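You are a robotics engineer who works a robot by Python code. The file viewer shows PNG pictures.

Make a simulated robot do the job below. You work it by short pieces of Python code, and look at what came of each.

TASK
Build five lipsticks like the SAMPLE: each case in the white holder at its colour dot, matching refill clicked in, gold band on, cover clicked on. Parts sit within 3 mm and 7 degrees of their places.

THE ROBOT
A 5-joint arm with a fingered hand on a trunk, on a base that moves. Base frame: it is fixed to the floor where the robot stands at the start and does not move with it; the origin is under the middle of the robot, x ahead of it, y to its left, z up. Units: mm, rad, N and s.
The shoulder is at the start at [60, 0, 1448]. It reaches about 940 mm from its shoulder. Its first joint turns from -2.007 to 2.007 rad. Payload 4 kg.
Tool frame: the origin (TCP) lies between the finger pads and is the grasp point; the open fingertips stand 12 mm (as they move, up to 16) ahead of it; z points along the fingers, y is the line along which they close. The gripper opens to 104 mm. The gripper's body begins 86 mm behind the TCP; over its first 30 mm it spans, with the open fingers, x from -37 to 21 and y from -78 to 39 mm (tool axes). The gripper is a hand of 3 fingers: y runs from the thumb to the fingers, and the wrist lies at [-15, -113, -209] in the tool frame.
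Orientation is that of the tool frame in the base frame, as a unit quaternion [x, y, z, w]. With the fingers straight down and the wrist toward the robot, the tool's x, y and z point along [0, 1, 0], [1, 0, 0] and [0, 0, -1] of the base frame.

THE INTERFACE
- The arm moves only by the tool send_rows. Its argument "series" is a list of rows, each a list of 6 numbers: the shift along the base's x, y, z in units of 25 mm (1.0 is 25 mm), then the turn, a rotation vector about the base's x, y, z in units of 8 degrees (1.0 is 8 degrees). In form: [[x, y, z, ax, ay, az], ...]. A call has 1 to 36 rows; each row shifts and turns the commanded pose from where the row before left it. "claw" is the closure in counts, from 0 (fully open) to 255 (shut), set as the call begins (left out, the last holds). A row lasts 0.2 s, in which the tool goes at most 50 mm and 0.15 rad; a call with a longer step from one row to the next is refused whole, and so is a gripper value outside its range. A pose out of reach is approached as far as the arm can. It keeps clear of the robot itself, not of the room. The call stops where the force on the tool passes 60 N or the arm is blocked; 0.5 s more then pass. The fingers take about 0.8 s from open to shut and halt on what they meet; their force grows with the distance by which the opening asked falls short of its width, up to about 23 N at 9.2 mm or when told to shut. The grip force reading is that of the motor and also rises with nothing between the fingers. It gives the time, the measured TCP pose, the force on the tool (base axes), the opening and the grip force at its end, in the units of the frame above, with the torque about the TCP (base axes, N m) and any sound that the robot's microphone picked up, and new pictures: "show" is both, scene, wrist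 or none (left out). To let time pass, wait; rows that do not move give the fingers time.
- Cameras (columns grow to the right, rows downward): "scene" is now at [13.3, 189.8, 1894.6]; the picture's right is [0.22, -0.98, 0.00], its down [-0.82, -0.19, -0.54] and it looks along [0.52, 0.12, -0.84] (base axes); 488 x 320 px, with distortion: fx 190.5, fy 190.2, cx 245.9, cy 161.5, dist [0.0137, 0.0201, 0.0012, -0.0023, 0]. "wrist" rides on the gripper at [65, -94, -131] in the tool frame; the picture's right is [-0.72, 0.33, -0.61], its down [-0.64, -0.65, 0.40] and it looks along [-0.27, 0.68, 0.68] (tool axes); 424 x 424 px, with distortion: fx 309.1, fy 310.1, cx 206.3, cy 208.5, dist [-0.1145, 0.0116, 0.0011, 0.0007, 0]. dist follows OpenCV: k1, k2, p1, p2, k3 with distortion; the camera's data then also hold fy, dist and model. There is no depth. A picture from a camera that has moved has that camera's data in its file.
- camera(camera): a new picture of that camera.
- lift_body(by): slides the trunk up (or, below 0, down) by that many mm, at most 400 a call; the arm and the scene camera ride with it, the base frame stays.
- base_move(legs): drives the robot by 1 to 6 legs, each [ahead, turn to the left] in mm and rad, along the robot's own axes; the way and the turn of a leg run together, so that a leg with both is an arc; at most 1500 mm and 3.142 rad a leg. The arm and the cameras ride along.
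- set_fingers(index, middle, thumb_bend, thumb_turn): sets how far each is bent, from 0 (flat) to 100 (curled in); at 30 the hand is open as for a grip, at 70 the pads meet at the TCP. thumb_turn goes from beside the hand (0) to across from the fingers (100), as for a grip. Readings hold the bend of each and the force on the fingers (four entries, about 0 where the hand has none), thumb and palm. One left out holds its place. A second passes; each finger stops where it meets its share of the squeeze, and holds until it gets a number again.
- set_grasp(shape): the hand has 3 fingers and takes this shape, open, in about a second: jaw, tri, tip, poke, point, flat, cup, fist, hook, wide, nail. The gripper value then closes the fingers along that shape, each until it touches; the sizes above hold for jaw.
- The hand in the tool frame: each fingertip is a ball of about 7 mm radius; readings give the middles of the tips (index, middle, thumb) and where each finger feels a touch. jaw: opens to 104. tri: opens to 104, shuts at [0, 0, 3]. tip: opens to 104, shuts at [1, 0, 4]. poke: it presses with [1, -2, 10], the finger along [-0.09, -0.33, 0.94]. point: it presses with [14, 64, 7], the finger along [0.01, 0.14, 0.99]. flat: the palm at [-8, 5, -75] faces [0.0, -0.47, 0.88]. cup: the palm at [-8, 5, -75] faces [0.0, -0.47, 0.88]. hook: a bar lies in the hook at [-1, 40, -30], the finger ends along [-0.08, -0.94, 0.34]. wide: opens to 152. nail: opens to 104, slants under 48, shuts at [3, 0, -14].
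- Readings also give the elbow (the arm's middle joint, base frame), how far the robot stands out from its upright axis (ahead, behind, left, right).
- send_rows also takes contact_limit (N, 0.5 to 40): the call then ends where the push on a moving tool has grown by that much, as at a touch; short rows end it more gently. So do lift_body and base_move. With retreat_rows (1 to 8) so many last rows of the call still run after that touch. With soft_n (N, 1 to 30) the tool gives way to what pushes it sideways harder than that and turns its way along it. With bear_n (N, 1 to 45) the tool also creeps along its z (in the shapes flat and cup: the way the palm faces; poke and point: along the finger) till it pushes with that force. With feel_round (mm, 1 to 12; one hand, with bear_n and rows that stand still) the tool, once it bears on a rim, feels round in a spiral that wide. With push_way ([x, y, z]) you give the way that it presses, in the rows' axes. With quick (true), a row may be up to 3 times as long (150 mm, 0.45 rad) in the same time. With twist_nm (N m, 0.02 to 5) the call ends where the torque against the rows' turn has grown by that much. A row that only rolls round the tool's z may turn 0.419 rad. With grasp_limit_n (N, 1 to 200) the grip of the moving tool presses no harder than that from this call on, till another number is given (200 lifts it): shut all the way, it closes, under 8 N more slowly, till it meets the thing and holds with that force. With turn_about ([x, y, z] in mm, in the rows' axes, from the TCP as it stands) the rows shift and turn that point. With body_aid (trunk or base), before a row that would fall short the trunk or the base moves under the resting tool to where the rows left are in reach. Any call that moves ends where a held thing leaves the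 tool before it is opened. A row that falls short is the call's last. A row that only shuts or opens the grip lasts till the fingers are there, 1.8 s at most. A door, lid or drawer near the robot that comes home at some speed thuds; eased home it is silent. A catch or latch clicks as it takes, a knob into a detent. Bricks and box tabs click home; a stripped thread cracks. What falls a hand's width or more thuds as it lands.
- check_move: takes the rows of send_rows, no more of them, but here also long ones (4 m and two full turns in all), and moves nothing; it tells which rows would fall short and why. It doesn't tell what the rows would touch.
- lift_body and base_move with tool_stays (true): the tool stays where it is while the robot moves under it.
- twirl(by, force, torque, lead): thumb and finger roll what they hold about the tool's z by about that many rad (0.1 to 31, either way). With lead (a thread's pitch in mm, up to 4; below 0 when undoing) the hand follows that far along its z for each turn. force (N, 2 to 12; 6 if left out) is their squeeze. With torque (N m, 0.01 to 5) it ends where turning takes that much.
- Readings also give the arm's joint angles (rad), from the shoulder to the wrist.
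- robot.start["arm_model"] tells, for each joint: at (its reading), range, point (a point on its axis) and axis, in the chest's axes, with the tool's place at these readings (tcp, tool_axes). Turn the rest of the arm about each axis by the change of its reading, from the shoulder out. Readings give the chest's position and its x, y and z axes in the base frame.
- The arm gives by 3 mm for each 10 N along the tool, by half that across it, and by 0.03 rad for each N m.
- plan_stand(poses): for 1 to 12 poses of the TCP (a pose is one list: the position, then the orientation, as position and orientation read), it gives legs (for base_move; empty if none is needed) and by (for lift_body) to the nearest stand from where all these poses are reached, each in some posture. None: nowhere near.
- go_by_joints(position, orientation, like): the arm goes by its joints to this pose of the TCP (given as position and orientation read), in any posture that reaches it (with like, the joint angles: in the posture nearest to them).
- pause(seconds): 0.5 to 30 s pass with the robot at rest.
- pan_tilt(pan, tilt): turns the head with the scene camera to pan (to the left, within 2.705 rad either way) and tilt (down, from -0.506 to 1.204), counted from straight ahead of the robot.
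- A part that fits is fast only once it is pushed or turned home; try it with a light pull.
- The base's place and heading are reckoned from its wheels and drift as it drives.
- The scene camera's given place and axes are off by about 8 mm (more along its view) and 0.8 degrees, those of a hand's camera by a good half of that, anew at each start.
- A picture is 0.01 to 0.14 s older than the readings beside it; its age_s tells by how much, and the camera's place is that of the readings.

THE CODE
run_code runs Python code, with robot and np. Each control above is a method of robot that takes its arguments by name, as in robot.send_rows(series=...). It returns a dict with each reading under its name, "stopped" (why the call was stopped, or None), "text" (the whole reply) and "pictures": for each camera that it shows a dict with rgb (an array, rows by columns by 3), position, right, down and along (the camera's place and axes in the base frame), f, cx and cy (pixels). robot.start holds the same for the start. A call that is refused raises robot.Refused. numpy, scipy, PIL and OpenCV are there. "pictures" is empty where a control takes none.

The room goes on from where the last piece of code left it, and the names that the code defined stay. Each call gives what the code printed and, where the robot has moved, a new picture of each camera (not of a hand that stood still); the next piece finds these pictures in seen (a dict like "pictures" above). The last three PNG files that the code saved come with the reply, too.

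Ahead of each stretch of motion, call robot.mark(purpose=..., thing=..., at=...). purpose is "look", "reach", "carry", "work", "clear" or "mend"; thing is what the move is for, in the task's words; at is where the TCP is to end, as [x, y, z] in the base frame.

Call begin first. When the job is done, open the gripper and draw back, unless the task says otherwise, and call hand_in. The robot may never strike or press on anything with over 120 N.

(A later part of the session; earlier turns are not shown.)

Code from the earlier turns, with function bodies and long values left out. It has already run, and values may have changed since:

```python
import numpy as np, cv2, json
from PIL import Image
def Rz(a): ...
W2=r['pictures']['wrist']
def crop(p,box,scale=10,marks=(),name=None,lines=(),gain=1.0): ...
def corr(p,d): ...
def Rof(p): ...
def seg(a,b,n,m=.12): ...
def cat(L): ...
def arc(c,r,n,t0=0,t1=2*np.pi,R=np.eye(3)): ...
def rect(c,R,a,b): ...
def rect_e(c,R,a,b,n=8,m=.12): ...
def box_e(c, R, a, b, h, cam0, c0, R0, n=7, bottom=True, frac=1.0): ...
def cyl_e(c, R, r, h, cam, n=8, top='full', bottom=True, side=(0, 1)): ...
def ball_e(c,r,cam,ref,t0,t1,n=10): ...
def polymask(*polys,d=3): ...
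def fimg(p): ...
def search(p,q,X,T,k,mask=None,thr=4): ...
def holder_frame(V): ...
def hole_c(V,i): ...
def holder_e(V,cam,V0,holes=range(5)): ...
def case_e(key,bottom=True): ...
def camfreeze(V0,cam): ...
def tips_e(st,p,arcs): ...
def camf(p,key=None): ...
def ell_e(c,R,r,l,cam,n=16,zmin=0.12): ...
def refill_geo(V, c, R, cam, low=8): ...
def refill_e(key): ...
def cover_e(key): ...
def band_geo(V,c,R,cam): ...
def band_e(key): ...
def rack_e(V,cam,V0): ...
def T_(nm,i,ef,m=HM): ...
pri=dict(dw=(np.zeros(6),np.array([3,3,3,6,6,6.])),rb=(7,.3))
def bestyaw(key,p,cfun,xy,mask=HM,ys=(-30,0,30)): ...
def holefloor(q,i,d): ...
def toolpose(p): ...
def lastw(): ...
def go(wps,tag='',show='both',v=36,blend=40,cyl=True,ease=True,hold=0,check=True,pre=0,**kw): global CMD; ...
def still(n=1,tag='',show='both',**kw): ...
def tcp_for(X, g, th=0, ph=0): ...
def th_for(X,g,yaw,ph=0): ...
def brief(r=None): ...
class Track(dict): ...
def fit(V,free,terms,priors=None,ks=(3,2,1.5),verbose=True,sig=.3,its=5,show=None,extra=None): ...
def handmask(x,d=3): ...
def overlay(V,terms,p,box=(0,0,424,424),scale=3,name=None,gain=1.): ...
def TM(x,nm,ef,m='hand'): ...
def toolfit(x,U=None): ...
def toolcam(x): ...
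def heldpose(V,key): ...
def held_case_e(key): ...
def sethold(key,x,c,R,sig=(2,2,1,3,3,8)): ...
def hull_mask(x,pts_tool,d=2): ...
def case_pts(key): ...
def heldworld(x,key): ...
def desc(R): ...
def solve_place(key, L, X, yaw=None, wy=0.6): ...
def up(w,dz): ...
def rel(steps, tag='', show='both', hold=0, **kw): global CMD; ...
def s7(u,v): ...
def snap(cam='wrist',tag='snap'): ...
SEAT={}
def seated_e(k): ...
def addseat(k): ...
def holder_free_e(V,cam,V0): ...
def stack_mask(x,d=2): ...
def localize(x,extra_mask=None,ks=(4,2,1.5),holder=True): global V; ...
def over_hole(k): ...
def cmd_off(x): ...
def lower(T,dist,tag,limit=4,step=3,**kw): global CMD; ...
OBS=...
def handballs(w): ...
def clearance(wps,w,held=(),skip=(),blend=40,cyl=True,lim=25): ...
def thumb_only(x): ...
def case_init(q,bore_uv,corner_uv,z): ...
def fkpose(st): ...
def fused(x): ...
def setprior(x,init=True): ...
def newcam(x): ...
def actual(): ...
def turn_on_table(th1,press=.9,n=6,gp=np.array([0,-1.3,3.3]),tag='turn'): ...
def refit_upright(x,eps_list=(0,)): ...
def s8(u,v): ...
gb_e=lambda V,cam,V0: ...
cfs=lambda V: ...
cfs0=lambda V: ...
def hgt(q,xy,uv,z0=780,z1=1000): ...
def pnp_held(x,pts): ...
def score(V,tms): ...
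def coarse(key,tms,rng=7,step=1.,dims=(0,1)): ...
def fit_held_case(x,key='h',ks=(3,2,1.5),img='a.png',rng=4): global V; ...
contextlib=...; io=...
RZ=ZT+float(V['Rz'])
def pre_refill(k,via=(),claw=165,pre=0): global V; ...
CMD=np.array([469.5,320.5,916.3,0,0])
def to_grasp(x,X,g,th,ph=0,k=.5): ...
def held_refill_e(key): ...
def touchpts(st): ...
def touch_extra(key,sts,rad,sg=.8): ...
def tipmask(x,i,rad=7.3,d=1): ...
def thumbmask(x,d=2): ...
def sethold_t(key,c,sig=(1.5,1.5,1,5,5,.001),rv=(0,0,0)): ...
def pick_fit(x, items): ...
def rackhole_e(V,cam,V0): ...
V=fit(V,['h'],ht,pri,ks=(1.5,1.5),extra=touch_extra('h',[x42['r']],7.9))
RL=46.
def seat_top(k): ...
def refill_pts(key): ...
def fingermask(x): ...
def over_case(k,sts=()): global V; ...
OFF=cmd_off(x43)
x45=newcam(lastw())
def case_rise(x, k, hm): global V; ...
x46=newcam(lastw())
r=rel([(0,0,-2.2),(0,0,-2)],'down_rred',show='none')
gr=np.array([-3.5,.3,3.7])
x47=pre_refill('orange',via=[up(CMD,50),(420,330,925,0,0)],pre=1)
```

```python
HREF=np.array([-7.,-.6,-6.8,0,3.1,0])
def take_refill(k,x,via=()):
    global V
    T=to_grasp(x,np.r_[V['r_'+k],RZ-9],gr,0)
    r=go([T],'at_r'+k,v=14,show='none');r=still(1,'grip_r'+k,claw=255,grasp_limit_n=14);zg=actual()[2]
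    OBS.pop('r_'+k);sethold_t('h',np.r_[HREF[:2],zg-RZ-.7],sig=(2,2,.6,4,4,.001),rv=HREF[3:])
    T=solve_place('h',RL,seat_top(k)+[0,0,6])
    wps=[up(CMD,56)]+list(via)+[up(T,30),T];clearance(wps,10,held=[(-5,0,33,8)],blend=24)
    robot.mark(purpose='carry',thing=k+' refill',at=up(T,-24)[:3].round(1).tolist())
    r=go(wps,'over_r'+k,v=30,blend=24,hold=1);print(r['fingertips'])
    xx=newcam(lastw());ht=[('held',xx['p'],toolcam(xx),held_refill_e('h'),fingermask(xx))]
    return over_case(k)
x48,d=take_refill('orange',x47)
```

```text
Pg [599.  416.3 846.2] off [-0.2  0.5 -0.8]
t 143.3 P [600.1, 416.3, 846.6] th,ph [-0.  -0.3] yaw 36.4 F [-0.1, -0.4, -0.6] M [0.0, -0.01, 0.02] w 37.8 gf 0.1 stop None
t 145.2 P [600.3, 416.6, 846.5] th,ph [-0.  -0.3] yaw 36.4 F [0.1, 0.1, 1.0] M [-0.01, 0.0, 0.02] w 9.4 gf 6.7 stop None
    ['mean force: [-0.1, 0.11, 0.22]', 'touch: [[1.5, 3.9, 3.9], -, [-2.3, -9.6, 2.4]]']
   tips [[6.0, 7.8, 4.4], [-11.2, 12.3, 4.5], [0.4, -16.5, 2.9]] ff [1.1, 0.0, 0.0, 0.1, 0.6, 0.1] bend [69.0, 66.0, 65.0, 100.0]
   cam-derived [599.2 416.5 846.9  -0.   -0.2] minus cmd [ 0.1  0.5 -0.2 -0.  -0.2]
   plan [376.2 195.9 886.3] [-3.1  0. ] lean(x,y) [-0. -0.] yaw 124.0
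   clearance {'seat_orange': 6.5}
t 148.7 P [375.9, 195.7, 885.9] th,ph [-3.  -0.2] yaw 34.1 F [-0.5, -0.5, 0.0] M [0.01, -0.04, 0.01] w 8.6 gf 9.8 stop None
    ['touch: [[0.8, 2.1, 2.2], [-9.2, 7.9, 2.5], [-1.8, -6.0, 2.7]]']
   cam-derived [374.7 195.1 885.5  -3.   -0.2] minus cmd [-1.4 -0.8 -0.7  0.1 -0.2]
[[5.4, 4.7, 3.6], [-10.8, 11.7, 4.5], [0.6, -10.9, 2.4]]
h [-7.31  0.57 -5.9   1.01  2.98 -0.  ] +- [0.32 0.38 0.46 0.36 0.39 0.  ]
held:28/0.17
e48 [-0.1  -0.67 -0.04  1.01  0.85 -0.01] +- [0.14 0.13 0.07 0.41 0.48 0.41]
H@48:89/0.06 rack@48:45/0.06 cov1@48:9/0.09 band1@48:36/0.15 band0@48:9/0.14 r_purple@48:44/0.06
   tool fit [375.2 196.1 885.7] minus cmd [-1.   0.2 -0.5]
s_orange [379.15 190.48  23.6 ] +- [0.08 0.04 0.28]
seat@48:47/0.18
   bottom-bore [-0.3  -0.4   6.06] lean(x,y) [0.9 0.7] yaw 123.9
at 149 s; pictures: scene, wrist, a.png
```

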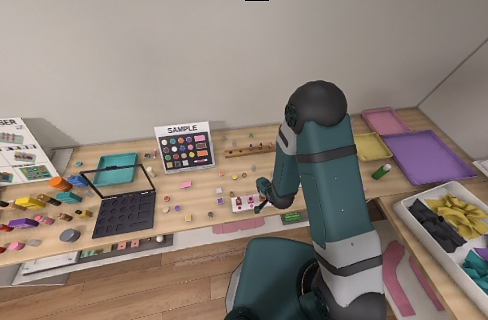

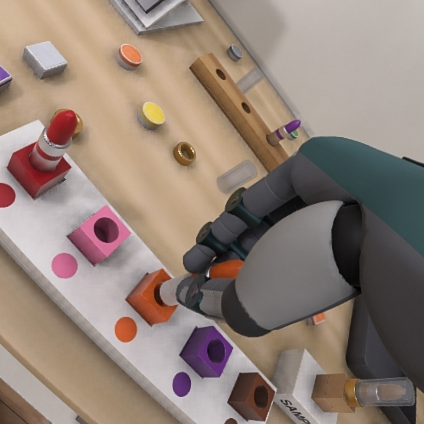

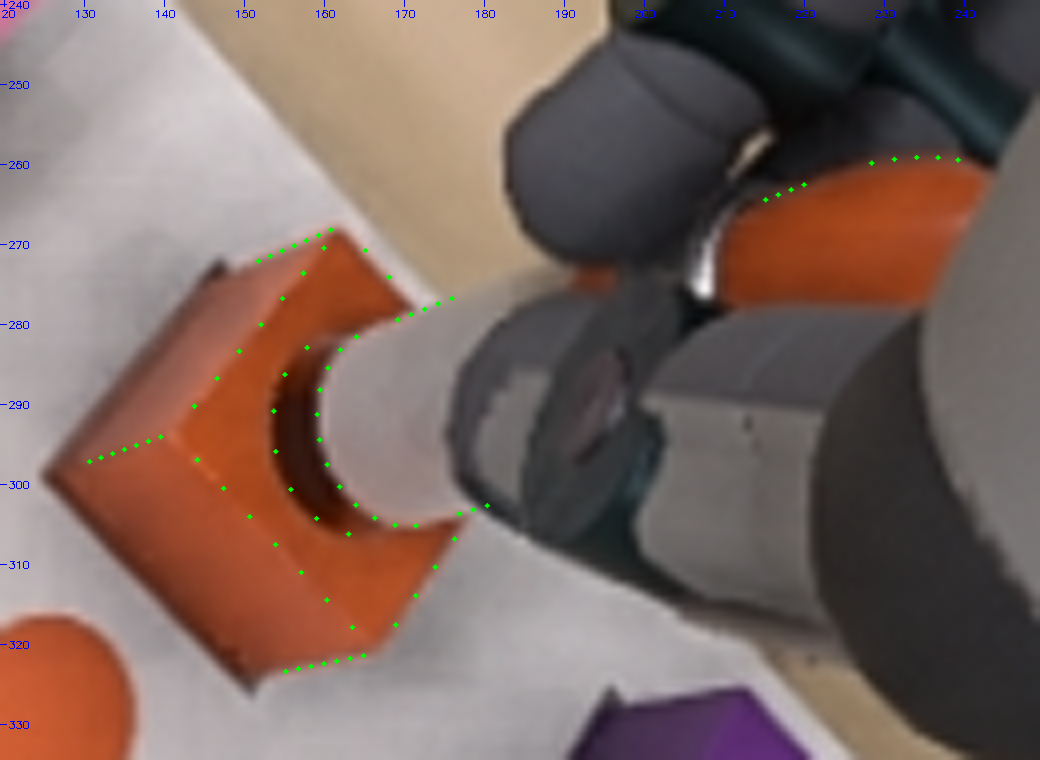

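```python
def heard(r): return [l for l in r['text'].split('\n') if l.startswith('heard')]
def insert_refill(k,x,d):
    global OFF
    OFF=cmd_off(x);cr=-(d[:2]-.4*OFF[:2]);z0=toolfit(x)[0][2]-d[2];print('corr',cr.round(2))
    r=rel([(cr[0],cr[1],-(d[2]-2.7))]+[(0,0,-2.5)]*3+[(0,0,-4)]*4+[(0,0,-2)],'in_r'+k,contact_limit=5)
    a=actual();CMD[2]=a[2]-OFF[2]-.3;print('   depth',round(z0-a[2],1),heard(r));return z0-a[2],bool(heard(r))
def pull_check(k,pts):
    x0=newcam(lastw());robot.mark(purpose='work',thing=k+' refill',at=CMD[:3].round(1).tolist())
    r=rel([(0,0,2),(0,0,2)],'pull_'+k,contact_limit=6);x1=newcam(lastw())
    Image.fromarray(np.hstack([crop(x_['p'],(125,240,215,335),7,gain=1.2) for x_ in(x0,x1)])).save('a.png')
    case_rise(x0,k,hull_mask(x0,pts));case_rise(x1,k,hull_mask(x1,pts))
dep,sn=insert_refill('orange',x48,d)
if sn: pull_check('orange',refill_pts('h')[:17])
```

```text
corr [-0.08  0.47]
t 151.1 P [376.3, 197.1, 862.3] th,ph [-3.  -0.2] yaw 34.1 F [0.3, 0.3, 0.6] M [0.02, -0.01, 0.04] w 6.7 gf 12.1 stop stopped in row 9: the force on the tool changed by as much as was asked; the commanded pose now lies on the row's line, as far along as the tool got
    ['touch: [[0.6, 2.3, 3.1], [-8.4, 7.8, 4.0], [-1.6, -5.9, 3.0]]', 'heard: snap', "stopped in row 9: the force on the tool changed by as much as was asked; the commanded pose now lies on the row's line, as far along as the tool got"]
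   ff [5.3, 9.4, 0.0, 0.0, 9.4, 0.1]
   cam-derived [375.7 196.  862.   -3.   -0.2] minus cmd [-0.4 -0.4  4.6  0.1 -0.2]
   depth 17.6 ['heard: snap']
t 151.9 P [374.7, 197.5, 864.6] th,ph [-3.  -0.2] yaw 34.1 F [-0.6, 0.7, -0.1] M [0.02, -0.01, -0.03] w 7.1 gf 10.1 stop None
    ['touch: [[0.9, 3.5, 3.1], [-10.2, 6.9, 2.6], [-3.7, -7.0, 2.3]]']
   ff [3.5, 7.9, 0.1, 0.0, 7.7, 0.0]
   cam-derived [375.3 196.9 865.2  -2.9  -0.2] minus cmd [-0.8  0.5 -1.   0.2 -0.2]
   case rise (score,mm) [(np.float64(5.07), -0.42), (np.float64(3.75), 3.73)]
   case rise (score,mm) [(np.float64(4.98), 1.83), (np.float64(5.07), 2.39)]
at 152 s; pictures: scene, wrist, a.png
```

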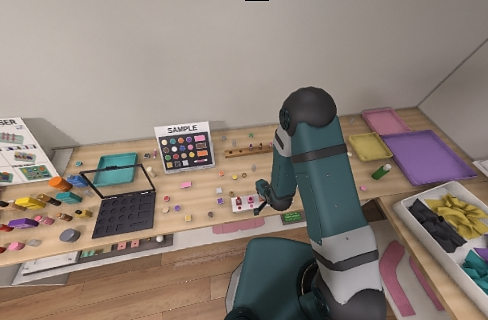

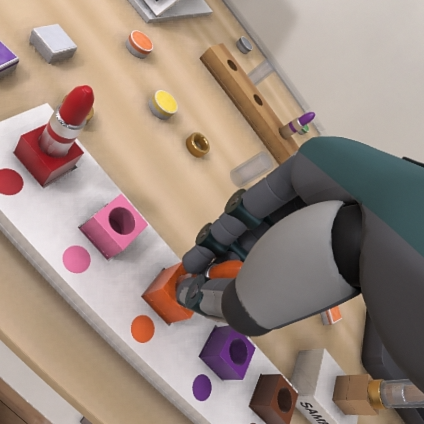

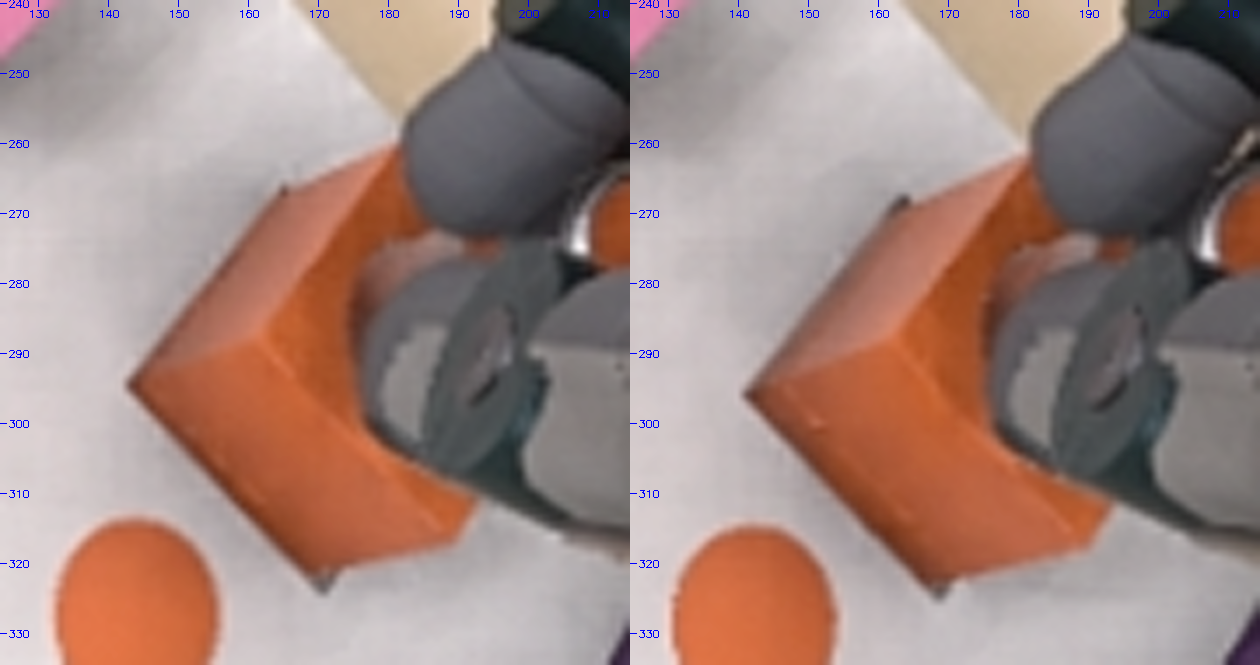

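```python
V['st']=np.r_[V['s_red'][:2],28.]
def stick_e(key,zbase):
    return lambda V,cam,V0: refill_geo(V,np.array([*V[key][:2],zbase+V[key][2]]),np.eye(3),cam)
zc_=V['H'][3]+V['sz'];x49=lastw()
tm=[TM(x48,'st',stick_e('st',zc_),None),TM(x49,'st',stick_e('st',zc_),None)]
pr=dict(pri);pr['st']=(V['st'].copy(),np.array([.5,.5,5]))
U=fit(V,['st'],tm,pr,ks=(4,3,2,1.5))
V['sm']=np.array([511,35,24.2,859.4]);V['smb']=np.array(28.)
def sample_e(V,cam,V0):
    x,y,yw,z=V['sm'];c=np.array([x,y,z]);R=Rz(np.radians(yw));a,h,rb=V['Cs'];rs,z1,z2,rb,lb,zb=V['Rs']
    return cat([box_e(c,R,a,a,h,camfreeze(V0,cam),np.array([511,35,859.4]),Rz(.42)),ell_e(c+[0,0,V['smb']+zb],np.eye(3),rb,lb,cam),cyl_e(c+[0,0,52.2],np.eye(3),10.86,42,cam,8,top='far',bottom=False)])
tm2=[T_('sm',2,sample_e),TM(x48,'sm',sample_e,None)]
U=fit(V,['sm','smb'],tm2,pri,ks=(3,2,1.5))
Image.fromarray(np.hstack([overlay(U,tm2,x48['p'],(300,350,424,424),6)[:444],overlay(U,tm2,W2,(185,205,285,279),6)[:444]])).save('b.png')
r=rel([(0,0,-2),(0,0,-1.8)],'down',show='none')
SEAT['orange']=1
x50=pre_refill('purple',via=[up(CMD,50),(460,235,925,0,0)],pre=1)
```

```text
st [331.37 291.93  28.38] +- [0.11 0.14 0.2 ]
st@48:41/0.26 st@50:43/0.14
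sm [508.05  35.95  23.75 861.39] +- [0.15 0.1  0.27 0.13]
smb 28.58 +- [0.13]
sm2:60/0.19 sm@48:100/0.22
t 152.7 P [377.0, 196.9, 863.3] th,ph [-2.8 -0.2] yaw 34.1 F [0.0, 0.0, -0.1] M [-0.01, 0.0, -0.04] w 7.1 gf 10.0 stop None
    ['touch: [[1.4, 2.7, 3.0], [-10.3, 6.4, 2.7], [-2.6, -6.5, 3.5]]']
   ff [3.4, 7.8, 0.0, 0.1, 7.9, 0.0]
   clearance {'seat_orange': 14.4, 'stick_orange': 10.5}
t 156.8 P [645.5, 316.0, 873.0] th,ph [-0.1 -0.5] yaw 27.2 F [0.4, -0.2, -0.9] M [0.01, 0.0, -0.02] w 35.8 gf 0.2 stop None
   cam-derived [644.6 316.1 873.6  -0.1  -0.4] minus cmd [-0.6  1.5 -0.6 -0.1 -0.4]
e51 [ 0.66 -1.07 -0.25  0.57 -0.97 -0.34] +- [0.26 0.23 0.2  0.86 0.97 0.43]
rack@51:61/0.19 r_pink@51:43/0.19
   tool fit [645.2 316.8 874.4] minus cmd [-0.   2.2  0.1]
r_purple [647.1  311.92] +- [0.07 0.05]
r@51:31/0.19
   moved [0.07 0.29]
at 157 s; pictures: scene, wrist, b.png, a.png
```

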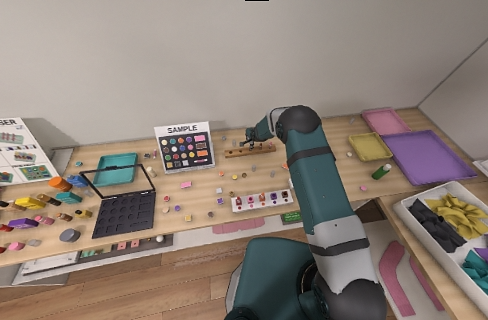

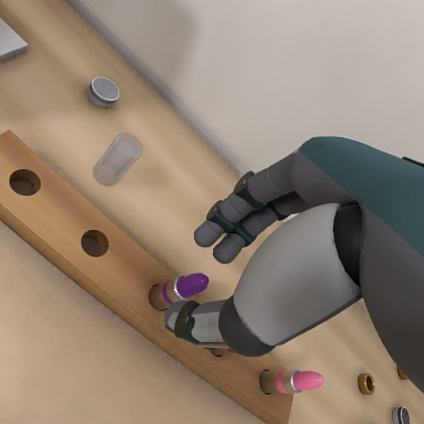

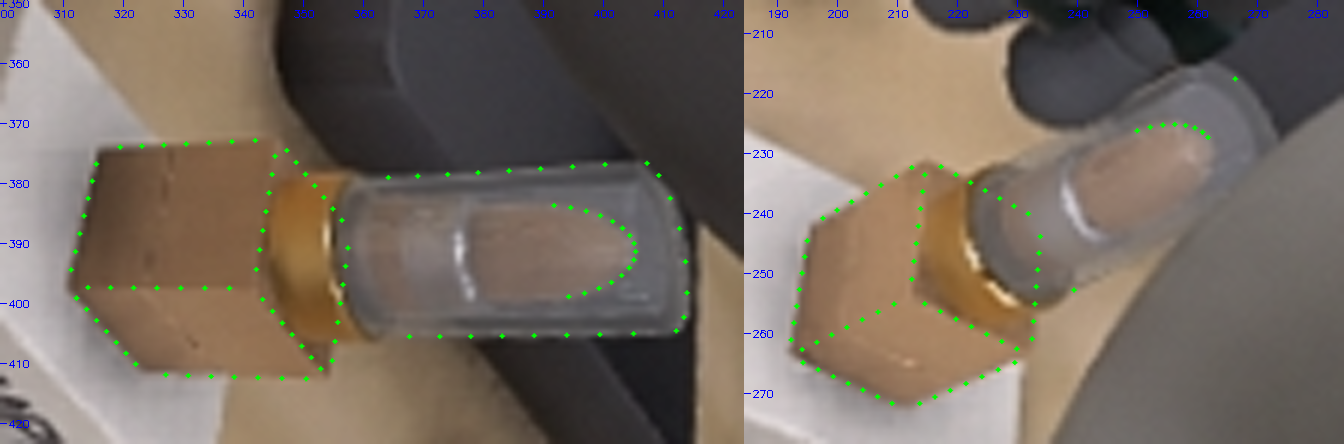

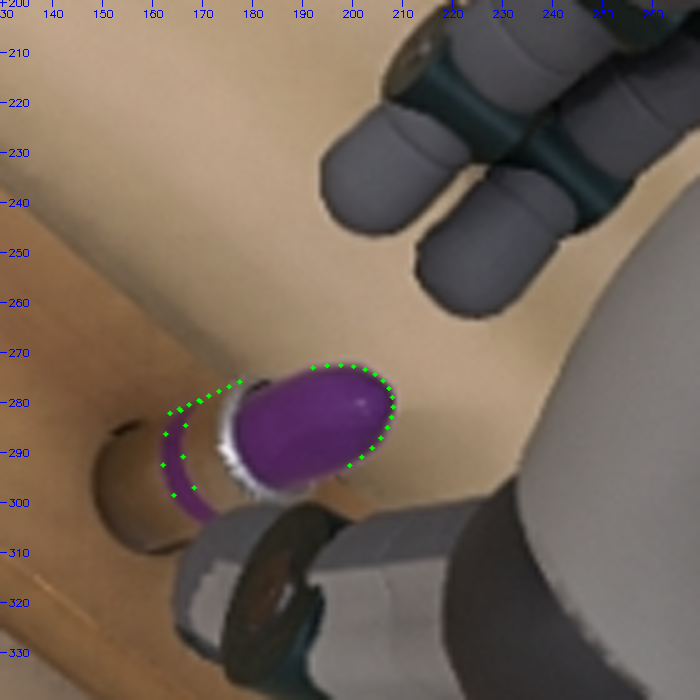

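```python
OBS['sample']=(508,36,12,914)
def take_refill(k,x,via=()):
    global V
    T=to_grasp(x,np.r_[V['r_'+k],RZ-9],gr,0)
    r=go([T],'at_r'+k,v=14,show='none');r=still(3,'grip_r'+k,claw=255,grasp_limit_n=15);zg=actual()[2]
    if r['finger forces'][4]<4: r=still(3,'grip_r'+k)
    assert r['finger forces'][4]>2.5
    OBS.pop('r_'+k);sethold_t('h',np.r_[HREF[:2],zg-RZ-.7],sig=(2,2,.6,4,4,.001),rv=HREF[3:])
    T=solve_place('h',RL,seat_top(k)+[0,0,6])
    wps=[up(CMD,56)]+list(via)+[up(T,30),T];b=clearance(wps,10,held=[(-5,0,33,8),(-5,0,18,8)],blend=24)
    assert min(v for kk,v in b.items() if kk!='seat_'+k)>5
    robot.mark(purpose='carry',thing=k+' refill',at=up(T,-24)[:3].round(1).tolist())
    r=go(wps,'over_r'+k,v=30,blend=24,hold=1);print(r['fingertips'])
    return over_case(k)
x51,d=take_refill('purple',x50)
```

```text
Pg [645.2 314.9 846.2] off [-0.   2.2  0.1]
t 157.9 P [645.0, 314.3, 844.3] th,ph [-0.1 -0.5] yaw 27.2 F [0.1, 0.1, -0.8] M [0.02, -0.02, -0.02] w 35.8 gf 0.1 stop None
t 159.9 P [645.1, 314.5, 844.5] th,ph [-0.1 -0.4] yaw 27.2 F [0.2, 0.7, 0.6] M [-0.01, 0.0, 0.01] w 8.0 gf 15.6 stop None
    ['mean force: [0.27, 0.28, 0.12]', 'touch: [[2.8, 3.8, 4.2], [-9.4, 6.2, 3.3], [-0.3, -5.2, 2.6]]']
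   tips [[6.3, 6.5, 4.1], [-12.2, 11.0, 3.8], [0.2, -10.9, 1.8]] ff [7.4, 6.4, 0.1, 0.0, 12.3, 0.0] bend [70.0, 67.0, 66.0, 100.0]
   cam-derived [644.5 314.  844.9  -0.1  -0.3] minus cmd [-0.7  0.2 -1.2 -0.1 -0.3]
   plan [399.2 145.2 884.2] [-3.1  0. ] lean(x,y) [-0. -0.] yaw 115.4
   clearance {'seat_purple': 4.4}
t 163.4 P [398.6, 146.0, 885.4] th,ph [-3.  -0.2] yaw 25.3 F [0.0, -0.4, -0.2] M [-0.02, 0.03, -0.01] w 7.1 gf 14.8 stop None
    ['touch: [[2.5, 3.9, 3.8], [-7.9, 8.5, 3.2], [-0.1, -6.8, 2.4]]']
   cam-derived [397.6 145.6 884.6  -2.9  -0.2] minus cmd [-1.6  0.4  0.4  0.2 -0.2]
[[6.3, 6.2, 4.2], [-9.5, 10.8, 3.7], [0.3, -11.7, 2.5]]
h [-6.08 -0.43 -7.59 -0.54  1.97  0.  ] +- [0.4  0.44 0.5  0.51 0.55 0.  ]
held:26/0.16
e52 [-0.08 -0.82 -0.18  1.08  0.26  1.06] +- [0.12 0.12 0.08 0.36 0.41 0.28]
H@52:85/0.06 rack@52:63/0.05 cov1@52:32/0.08 band1@52:36/0.14 band0@52:6/0.29 r_brown@52:44/0.05 r_pink@52:43/0.14
   tool fit [397.8 146.7 884.4] minus cmd [-1.4  1.5  0.2]
s_purple [401.44 139.17  23.62] +- [0.07 0.04 0.28]
seat@52:47/0.11
   bottom-bore [-0.92  1.67  6.39] lean(x,y) [-0.8  0.7] yaw 115.3
at 163 s; pictures: scene, wrist, a.png
```

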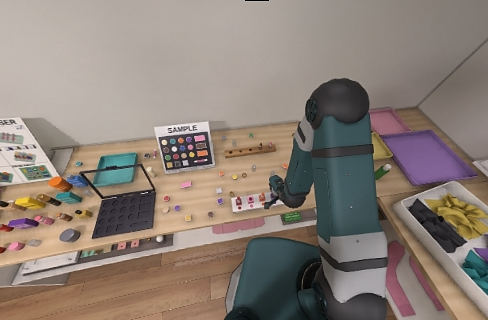

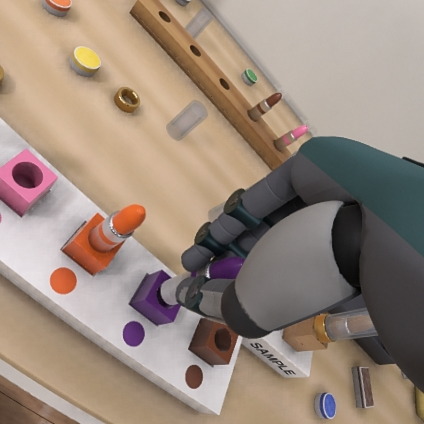

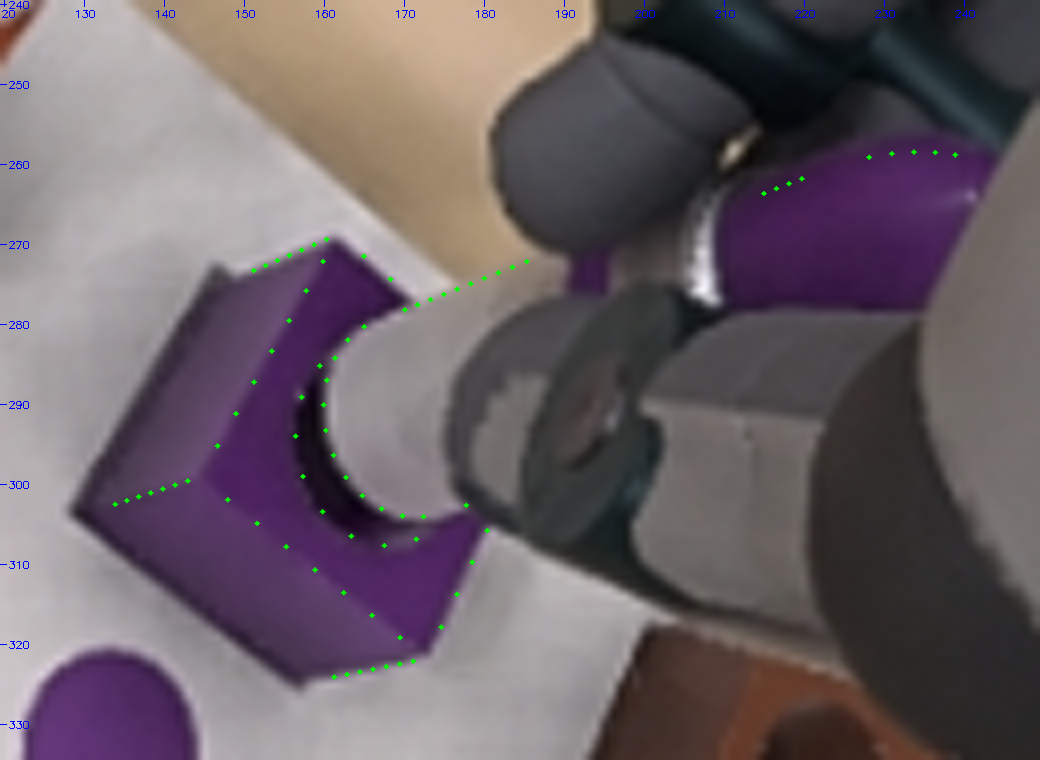

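```python
V['h'][1]+=1.2;V['h'][3]+=1.4
x51,d=over_case('purple')
dep,sn=insert_refill('purple',x51,d)
if sn: pull_check('purple',refill_pts('h')[:17])
```

```text
h [-5.15  0.19 -7.43  0.24  0.58 -0.  ] +- [0.3  0.38 0.47 0.29 0.31 0.  ]
held:32/0.27
e52 [-0.08 -0.82 -0.18  1.08  0.26  1.06] +- [0.12 0.12 0.08 0.36 0.41 0.28]
H@52:85/0.07 rack@52:63/0.05 cov1@52:32/0.08 band1@52:36/0.14 band0@52:6/0.29 r_brown@52:44/0.05 r_pink@52:43/0.14
   tool fit [397.8 146.7 884.4] minus cmd [-1.4  1.5  0.2]
s_purple [401.44 139.17  23.62] +- [0.07 0.04 0.28]
seat@52:47/0.11
   bottom-bore [-0.84  1.5   6.21] lean(x,y) [-0.7  2.3] yaw 115.3
corr [ 0.3 -0.9]
t 165.8 P [399.6, 145.5, 859.0] th,ph [-3.1 -0.1] yaw 25.3 F [0.1, -0.9, 2.0] M [0.0, 0.01, 0.02] w 7.0 gf 15.1 stop stopped in row 9: the force on the tool changed by as much as was asked; the commanded pose now lies on the row's line, as far along as the tool got
    ['touch: [[1.5, 3.2, 3.6], [-7.4, 6.6, 2.9], [-1.9, -6.6, 1.6]]', 'heard: snap', "stopped in row 9: the force on the tool changed by as much as was asked; the commanded pose now lies on the row's line, as far along as the tool got"]
   ff [6.9, 8.6, 0.0, 0.0, 12.7, 0.0]
   cam-derived [398.5 145.3 859.2  -3.   -0.1] minus cmd [-1.   1.   4.   0.1 -0.1]
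   depth 19.0 ['heard: snap']
t 166.6 P [399.8, 145.2, 863.6] th,ph [-3.  -0.3] yaw 25.3 F [0.1, 0.2, -0.2] M [0.0, 0.0, 0.0] w 7.1 gf 15.2 stop None
    ['touch: [[2.3, 2.9, 4.1], [-8.0, 6.9, 3.1], [-2.1, -7.5, 1.9]]']
   ff [6.7, 8.5, 0.0, 0.1, 12.6, 0.0]
   cam-derived [399.  144.6 863.   -3.   -0.3] minus cmd [-0.5  0.3  0.3  0.1 -0.3]
   case rise (score,mm) [(np.float64(4.51), -0.58), (np.float64(1.44), 8.69)]
   case rise (score,mm) [(np.float64(4.97), 1.52), (np.float64(4.9), 1.64)]
at 167 s; pictures: scene, wrist, a.png
```

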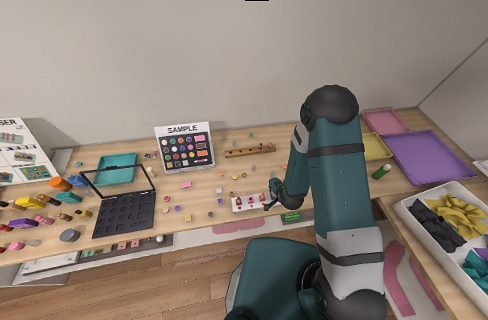

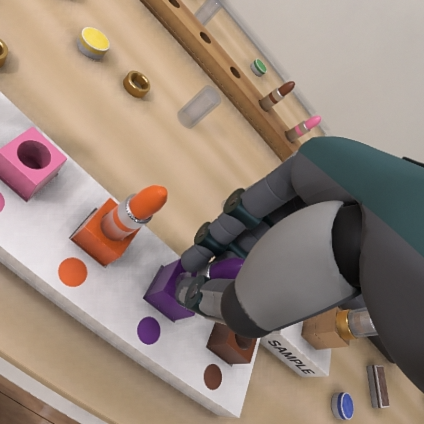

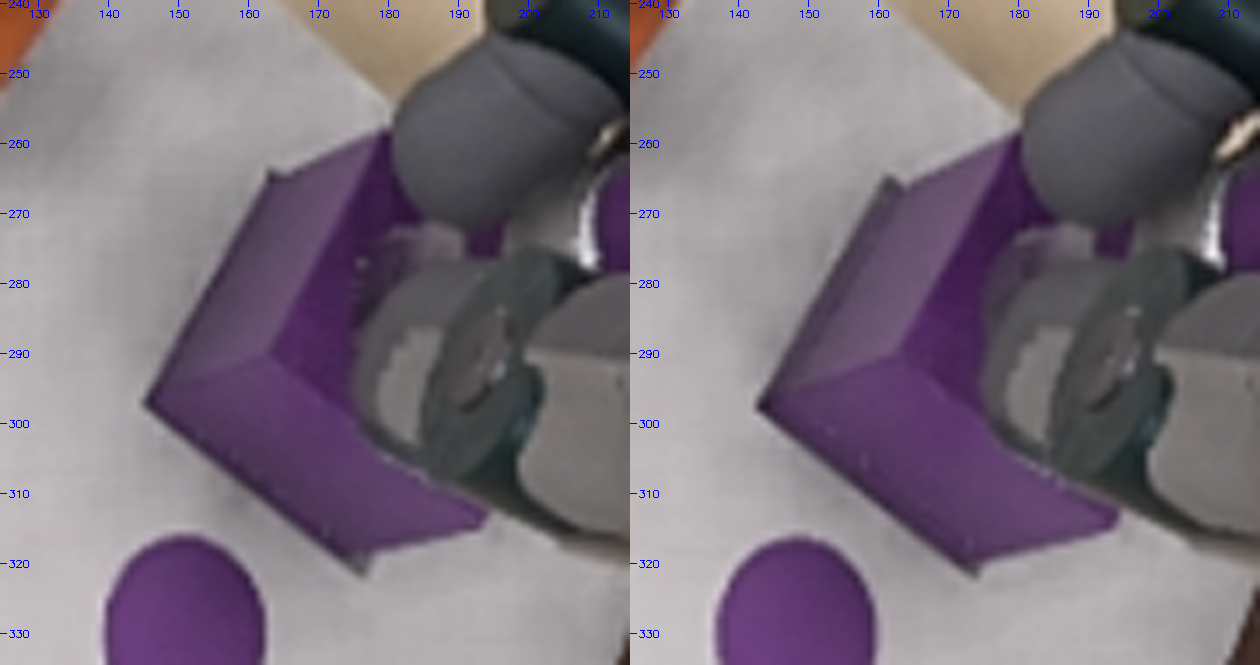

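```python
r=rel([(0,0,-1.8),(0,0,-1.5)],'down',show='none')
SEAT['purple']=1;HREF=np.array([-6.2,0,-7,0.3,2.,0])
x52=pre_refill('brown',via=[up(CMD,50),(480,175,925,0,0)],pre=1)
x53,d=take_refill('brown',x52,via=[(480,135,915,-1,0)])
```

```text
t 167.3 P [400.0, 144.7, 859.6] th,ph [-3.1 -0.1] yaw 25.3 F [-1.3, 0.4, 0.5] M [-0.01, 0.0, -0.02] w 7.1 gf 15.1 stop None
    ['touch: [[1.7, 3.2, 3.1], [-8.1, 6.2, 3.8], [-2.4, -7.6, 2.4]]']
   ff [6.5, 8.5, 0.1, 0.0, 12.6, 0.0]
   clearance {'seat_purple': 11.7, 'stick_purple': 10.2}
t 171.4 P [666.6, 262.4, 873.0] th,ph [ 0.1 -0.3] yaw 22.0 F [-0.6, -0.2, -0.2] M [0.0, -0.03, 0.03] w 37.1 gf 0.1 stop None
   cam-derived [666.3 262.6 873.1   0.   -0.4] minus cmd [-2.  -1.2 -1.2  0.  -0.4]
<string>:64: RuntimeWarning: invalid value encountered in cast
e55 [-0.73  0.11 -2.22  1.33 -1.44  0.83] +- [0.28 0.31 0.35 0.95 1.05 0.7 ]
rack@55:45/0.17
   tool fit [665.5 263.5 874. ] minus cmd [-2.8 -0.3 -0.3]
r_brown [670.02 260.9 ] +- [0.07 0.05]
r@55:34/0.22
   moved [0.12 0.23]
   Pg [668.4 264.  846.2] off [-2.8 -0.3 -0.3]
t 172.5 P [668.1, 264.5, 845.6] th,ph [ 0.1 -0.3] yaw 22.0 F [0.0, 0.1, -0.3] M [0.04, -0.01, 0.01] w 37.1 gf 0.0 stop None
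t 174.6 P [668.2, 264.6, 845.7] th,ph [ 0.1 -0.3] yaw 22.2 F [0.4, 0.5, 0.2] M [0.02, 0.01, 0.01] w 7.3 gf 15.3 stop None
    ['mean force: [0.03, -0.01, 0.0]', 'touch: [[1.9, 1.3, 4.1], [-9.0, 10.3, 4.0], [-0.8, -3.5, 1.8]]']
   tips [[6.9, 0.9, 2.3], [-11.0, 13.6, 3.9], [0.3, -7.4, 2.2]] ff [7.3, 10.8, 0.0, 0.0, 9.5, 0.1] bend [72.0, 65.0, 67.0, 100.0]
   cam-derived [668.3 264.5 846.2   0.1  -0.3] minus cmd [-1.6  0.3 -0.3  0.1 -0.3]
   plan [422.7  94.6 885.7] [-2.   0.3] lean(x,y) [-0. -0.] yaw 105.3
   clearance {'seat_brown': 5.8}
t 177.8 P [421.8, 94.8, 883.6] th,ph [-2.   0.2] yaw 15.3 F [-1.0, 0.7, -0.1] M [-0.04, 0.01, -0.02] w 5.8 gf 15.1 stop None
    ['touch: [-, [-9.1, 7.8, 4.2], [-1.9, -6.2, 1.2]]']
   cam-derived [422.   95.4 884.8  -1.9   0.2] minus cmd [-0.6  0.9 -1.   0.1 -0.1]
[[5.7, -2.6, 1.3], [-9.4, 12.5, 4.1], [0.8, -9.6, 1.6]]
h [-7.5  -0.52 -6.16 -0.58  2.07  0.  ] +- [0.36 0.43 0.48 0.5  0.48 0.  ]
held:28/0.14
e56 [-1.02  0.32 -1.03  2.03  1.14 -2.26] +- [0.12 0.14 0.1  0.45 0.47 0.33]
H@56:60/0.06 rack@56:55/0.05 cov1@56:32/0.07 band1@56:36/0.15 r_pink@56:40/0.09
   tool fit [421.6  96.6 885.3] minus cmd [-1.1  2.  -0.5]
s_brown [424.33  89.33  23.13] +- [0.06 0.05 0.27]
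seat@56:48/0.14
   bottom-bore [-0.72  0.4   5.74] lean(x,y) [-0.7 -0.3] yaw 105.4
at 178 s; pictures: scene, wrist, a.png
```

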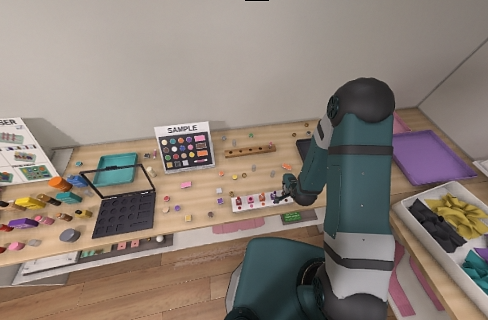

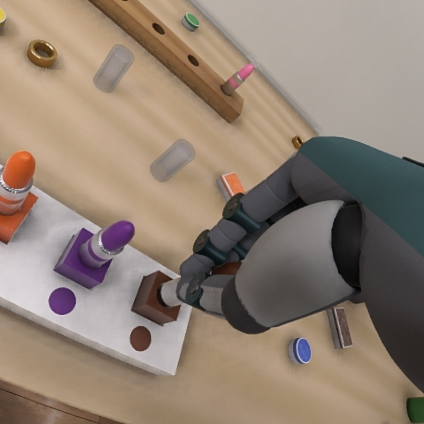

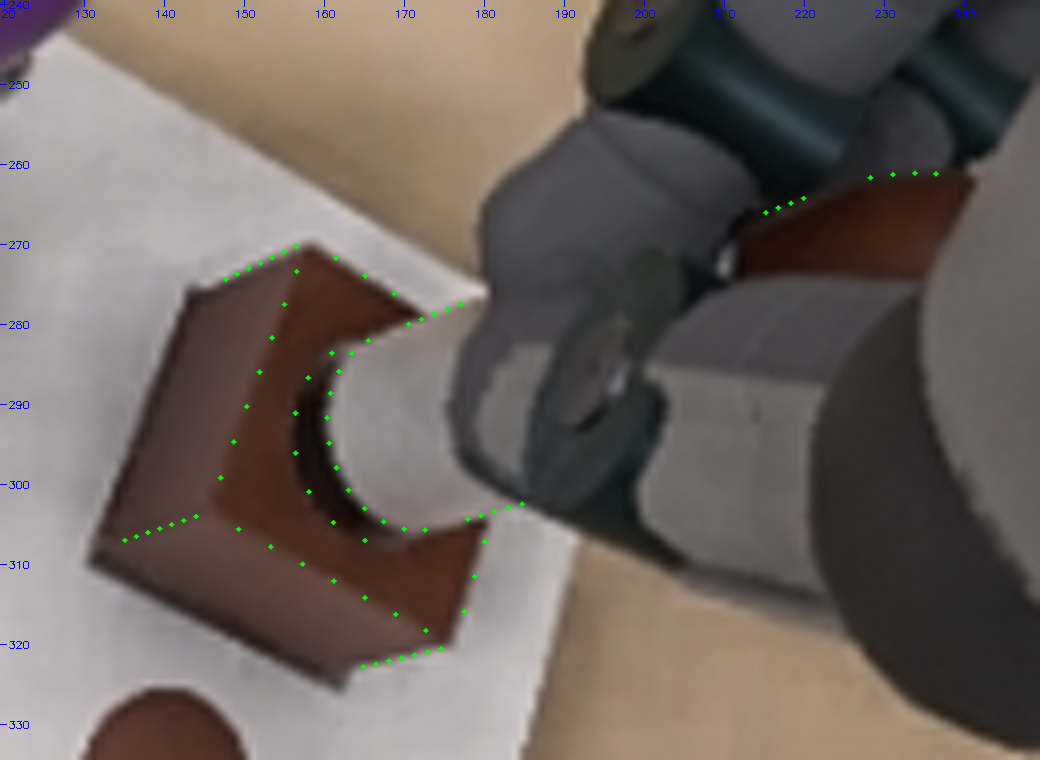

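```python
def insert_refill(k,x,d):
    global OFF
    OFF=cmd_off(x);cr=-(d[:2]-.25*OFF[:2]);z0=toolfit(x)[0][2]-d[2];print('corr',cr.round(2))
    r=rel([(cr[0],cr[1],-(d[2]-2.7))]+[(0,0,-2.5)]*3+[(0,0,-4)]*4+[(0,0,-2)],'in_r'+k,contact_limit=5)
    a=actual();CMD[2]=a[2]-OFF[2]-.3;print('   depth',round(z0-a[2],1),heard(r));return z0-a[2],bool(heard(r))
dep,sn=insert_refill('brown',x53,d)
if sn: pull_check('brown',refill_pts('h')[:17])
```

```text
corr [0.45 0.11]
t 180.2 P [422.9, 94.3, 862.1] th,ph [-2.1  0. ] yaw 15.4 F [-0.8, 1.7, 0.7] M [-0.03, 0.0, 0.01] w 5.9 gf 15.2 stop stopped in row 9: the force on the tool changed by as much as was asked; the commanded pose now lies on the row's line, as far along as the tool got
    ['touch: [-, [-9.1, 7.8, 3.3], [-1.1, -6.1, 2.4]]', 'heard: snap', "stopped in row 9: the force on the tool changed by as much as was asked; the commanded pose now lies on the row's line, as far along as the tool got"]
   ff [0.0, 10.5, 0.1, 0.0, 11.1, 0.0]
   cam-derived [421.4  94.2 861.7  -2.1   0. ] minus cmd [-1.7 -0.5  4.5 -0.1 -0.3]
   depth 17.8 ['heard: snap']
t 180.9 P [423.2, 94.8, 864.8] th,ph [-2.   0.2] yaw 15.4 F [0.8, -0.1, -0.8] M [0.02, 0.0, -0.01] w 5.9 gf 15.1 stop None
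    ['touch: [-, [-8.5, 7.6, 2.9], [-1.1, -5.9, 1.8]]']
   ff [0.0, 10.2, 0.0, 0.1, 11.0, 0.1]
   cam-derived [422.3  95.  865.1  -2.    0.2] minus cmd [-0.8  0.3 -0.7  0.  -0.1]
   case rise (score,mm) [(np.float64(5.23), 0.16), (np.float64(5.23), 0.16)]
   case rise (score,mm) [(np.float64(5.29), 2.66), (np.float64(5.1), 2.98)]
at 181 s; pictures: scene, wrist, a.png
```

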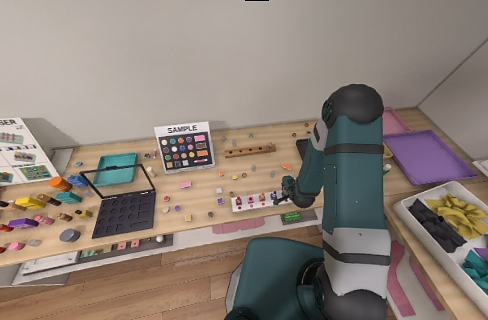

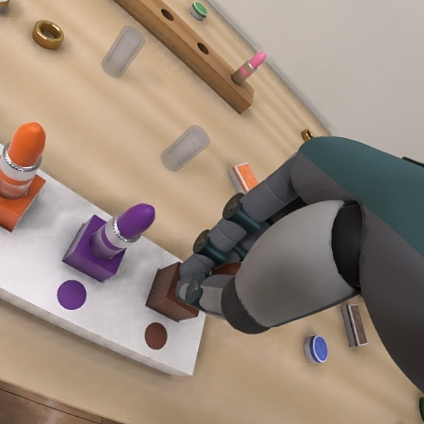

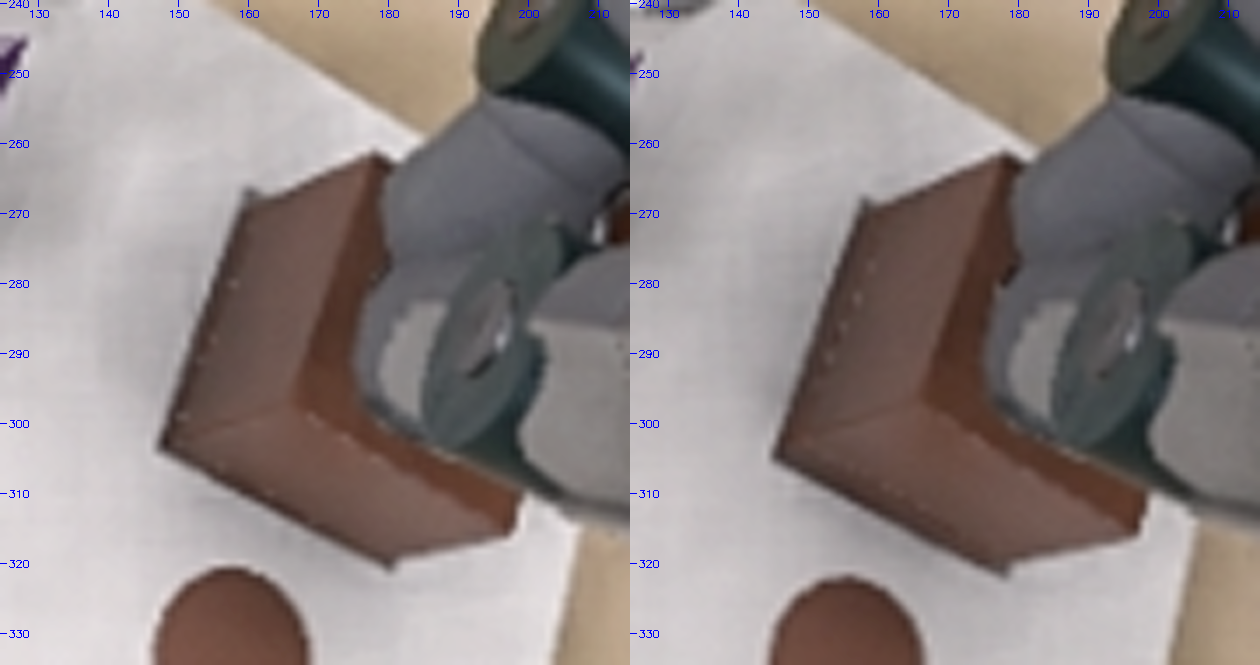

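```python
r=rel([(0,0,-1.8),(0,0,-1.5)],'down',show='none')
SEAT['brown']=1;gr=np.array([-2.,.3,3.7])
x54=pre_refill('pink',via=[up(CMD,50),(500,130,925,0,0)],pre=1)
x55,d=take_refill('pink',x54,via=[(450,285,918,-1,0)])
```

```text
t 181.5 P [422.1, 95.3, 861.6] th,ph [-2.   0.1] yaw 15.4 F [0.4, -0.1, -0.5] M [0.0, 0.03, 0.02] w 5.9 gf 15.3 stop None
    ['touch: [-, [-9.6, 7.7, 2.9], [-1.1, -6.1, 2.1]]']
   ff [0.0, 10.3, 0.1, 0.0, 11.0, 0.1]
   clearance {'seat_brown': 14.5, 'stick_brown': 10.7}
t 185.5 P [690.2, 212.6, 873.8] th,ph [ 0.1 -0.4] yaw 17.0 F [0.2, 0.2, -0.8] M [0.01, 0.02, -0.03] w 38.0 gf 0.1 stop None
   cam-derived [690.6 212.9 874.    0.2  -0.3] minus cmd [-1.6  1.3 -0.2  0.2 -0.3]
e59 [ 1.39  0.98 -3.26  0.01  0.28  0.16] +- [0.46 0.36 0.36 1.01 1.15 0.91]
rack@59:32/0.19
   tool fit [689.6 212.5 875.7] minus cmd [-2.5  0.8  1.5]
r_pink [693.46 208.86] +- [0.07 0.06]
r@59:34/0.35
   moved [ 0.45 -0.94]
   Pg [692.6 210.7 846.2] off [-2.5  0.8  1.5]
t 186.8 P [694.1, 211.1, 843.9] th,ph [ 0.  -0.2] yaw 17.0 F [0.0, -0.6, 0.4] M [0.02, -0.01, 0.02] w 38.0 gf 0.0 stop None
t 188.9 P [694.0, 211.2, 843.8] th,ph [ 0.  -0.2] yaw 17.0 F [0.2, -0.2, 0.6] M [-0.01, -0.04, 0.0] w 9.0 gf 10.3 stop None
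    ['mean force: [-0.07, -0.06, 0.13]', 'touch: [[3.2, 5.9, 3.2], [-7.5, 6.1, 3.7], [-0.6, -7.5, 3.1]]']
   tips [[5.4, 8.9, 4.4], [-10.5, 9.6, 2.7], [0.1, -13.0, 3.5]] ff [6.9, 2.9, 0.0, 0.0, 9.2, 0.0] bend [68.0, 68.0, 65.0, 100.0]
   cam-derived [693.3 211.1 844.1   0.1  -0.2] minus cmd [-0.6  0.9 -0.7  0.1 -0.2]
   plan [351.8 246.  883.6] [-2.   0.3] lean(x,y) [-0. -0.] yaw 130.7
   clearance {'seat_pink': 3.6}
t 192.4 P [352.1, 245.9, 881.9] th,ph [-1.8 -0.1] yaw 40.5 F [-0.3, 0.4, 0.1] M [0.02, -0.03, 0.0] w 7.2 gf 10.6 stop None
    ['touch: [[2.7, 5.3, 3.9], [-7.9, 6.0, 2.4], [-2.8, -8.3, 3.4]]']
   cam-derived [351.2 246.  882.7  -1.8   0. ] minus cmd [-0.6 -0.  -0.9  0.2 -0.3]
[[6.1, 8.1, 3.5], [-10.5, 9.6, 2.7], [0.1, -13.0, 3.5]]
h [-6.36 -0.54 -8.58  1.92  2.73 -0.  ] +- [0.55 0.55 0.53 0.82 0.86 0.  ]
held:22/0.26
e60 [ 0.   -0.17  0.65  0.46  2.7   0.18] +- [0.17 0.16 0.09 0.59 0.63 0.55]
H@60:77/0.06 rack@60:22/0.07 band0@60:22/0.08
   tool fit [351.6 246.7 882.6] minus cmd [-0.1  0.7 -0.9]
s_pink [355.91 241.59  24.43] +- [0.08 0.05 0.28]
seat@60:44/0.19
   bottom-bore [-2.33 -0.28  5.5 ] lean(x,y) [2.  0.5] yaw 130.5
at 192 s; pictures: scene, wrist, a.png
```

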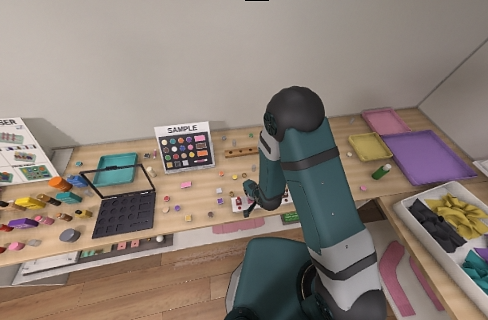

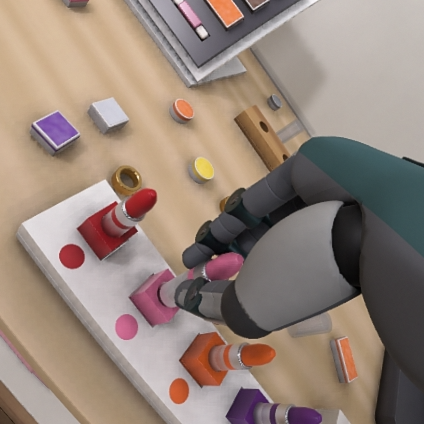

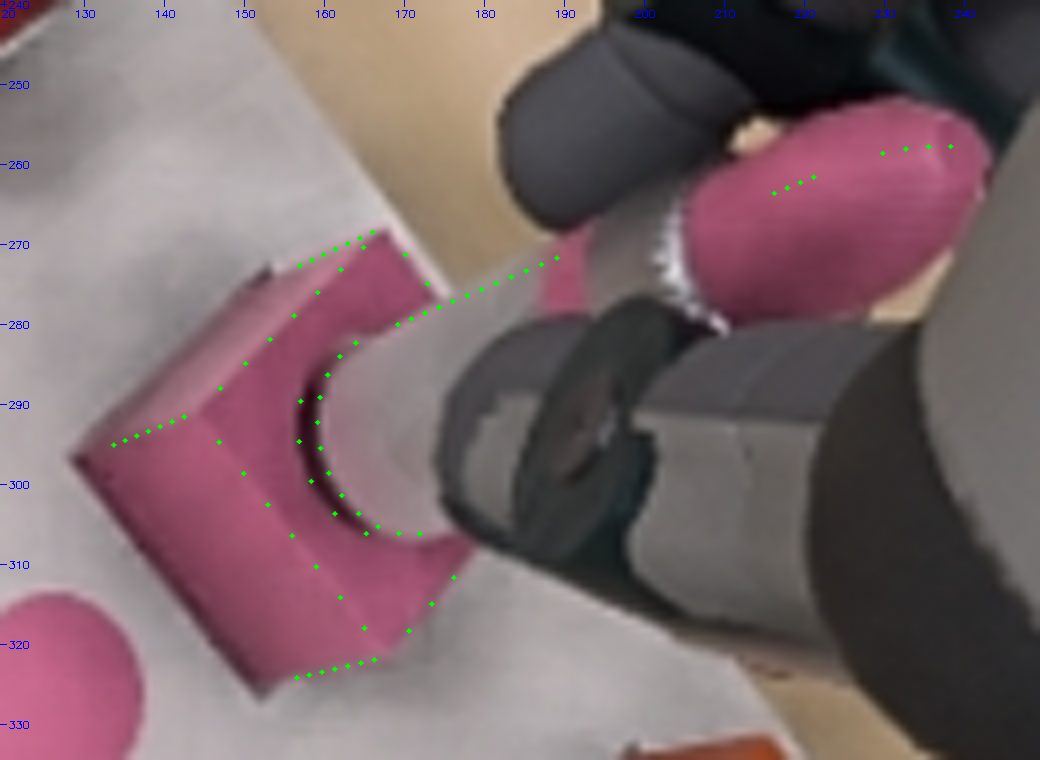

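```python
def held_refill_e(key):
    def f(V,cam,V0):
        c,R=heldpose(V,key);rs,z1,z2,rb,lb,zb=V['Rs'];L=V['Rl']
        return cat([cyl_e(c,R,rs,L,cam,12,top=None,bottom=True,side=(.3,.97)),ell_e(c+R[:,2]*zb,R,rb,lb,cam,20),cyl_e(c+R[:,2]*5,R,rb,5,cam,4,top=None,bottom=False),cyl_e(c-R[:,2]*z1,R,rs,z2-z1,cam,12,top='near',bottom=True,side=None)])
    return f
x=lastw();ht=[('held',x['p'],toolcam(x),held_refill_e('h'),fingermask(x))]
best=[]
for hx in np.arange(-6,0.1,1.):
    for hy in np.arange(-2,3.1,1.):
        for rx in(0,2,4,6):
            for ry in(-4,-2,0,2):
                U=dict(V);U['h']=np.array([hx,hy,-8.3,rx,ry,0]);best.append((score(U,ht),U['h']))
best.sort(key=lambda a:-a[0]);print(best[:3]);V['h']=best[0][1];pri['h']=(V['h'].copy(),np.array([2,2,.8,4,4,.001]))
x55,d=over_case('pink')
```

```text
[(np.float64(6.15987928278749), array([-3. ,  0. , -8.3,  2. , -2. ,  0. ])), (np.float64(5.909426067555084), array([-2. , -1. , -8.3,  2. , -4. ,  0. ])), (np.float64(5.737640821298), array([-2. , -2. , -8.3,  0. , -4. ,  0. ]))]
h [-2.46 -0.76 -8.64  1.78 -2.74 -0.  ] +- [0.27 0.38 0.48 0.23 0.18 0.  ]
held:42/0.16
e60 [ 0.01 -0.16  0.65  0.48  2.67  0.22] +- [0.17 0.16 0.09 0.59 0.62 0.55]
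H@60:78/0.06 rack@60:22/0.07 band0@60:22/0.08
   tool fit [351.6 246.7 882.6] minus cmd [-0.1  0.7 -0.9]
s_pink [355.94 241.62  24.51] +- [0.08 0.05 0.28]
seat@60:45/0.20
   bottom-bore [-2.12 -0.75  5.57] lean(x,y) [-1.7  4.6] yaw 130.6
at 192 s; pictures: a.png
```

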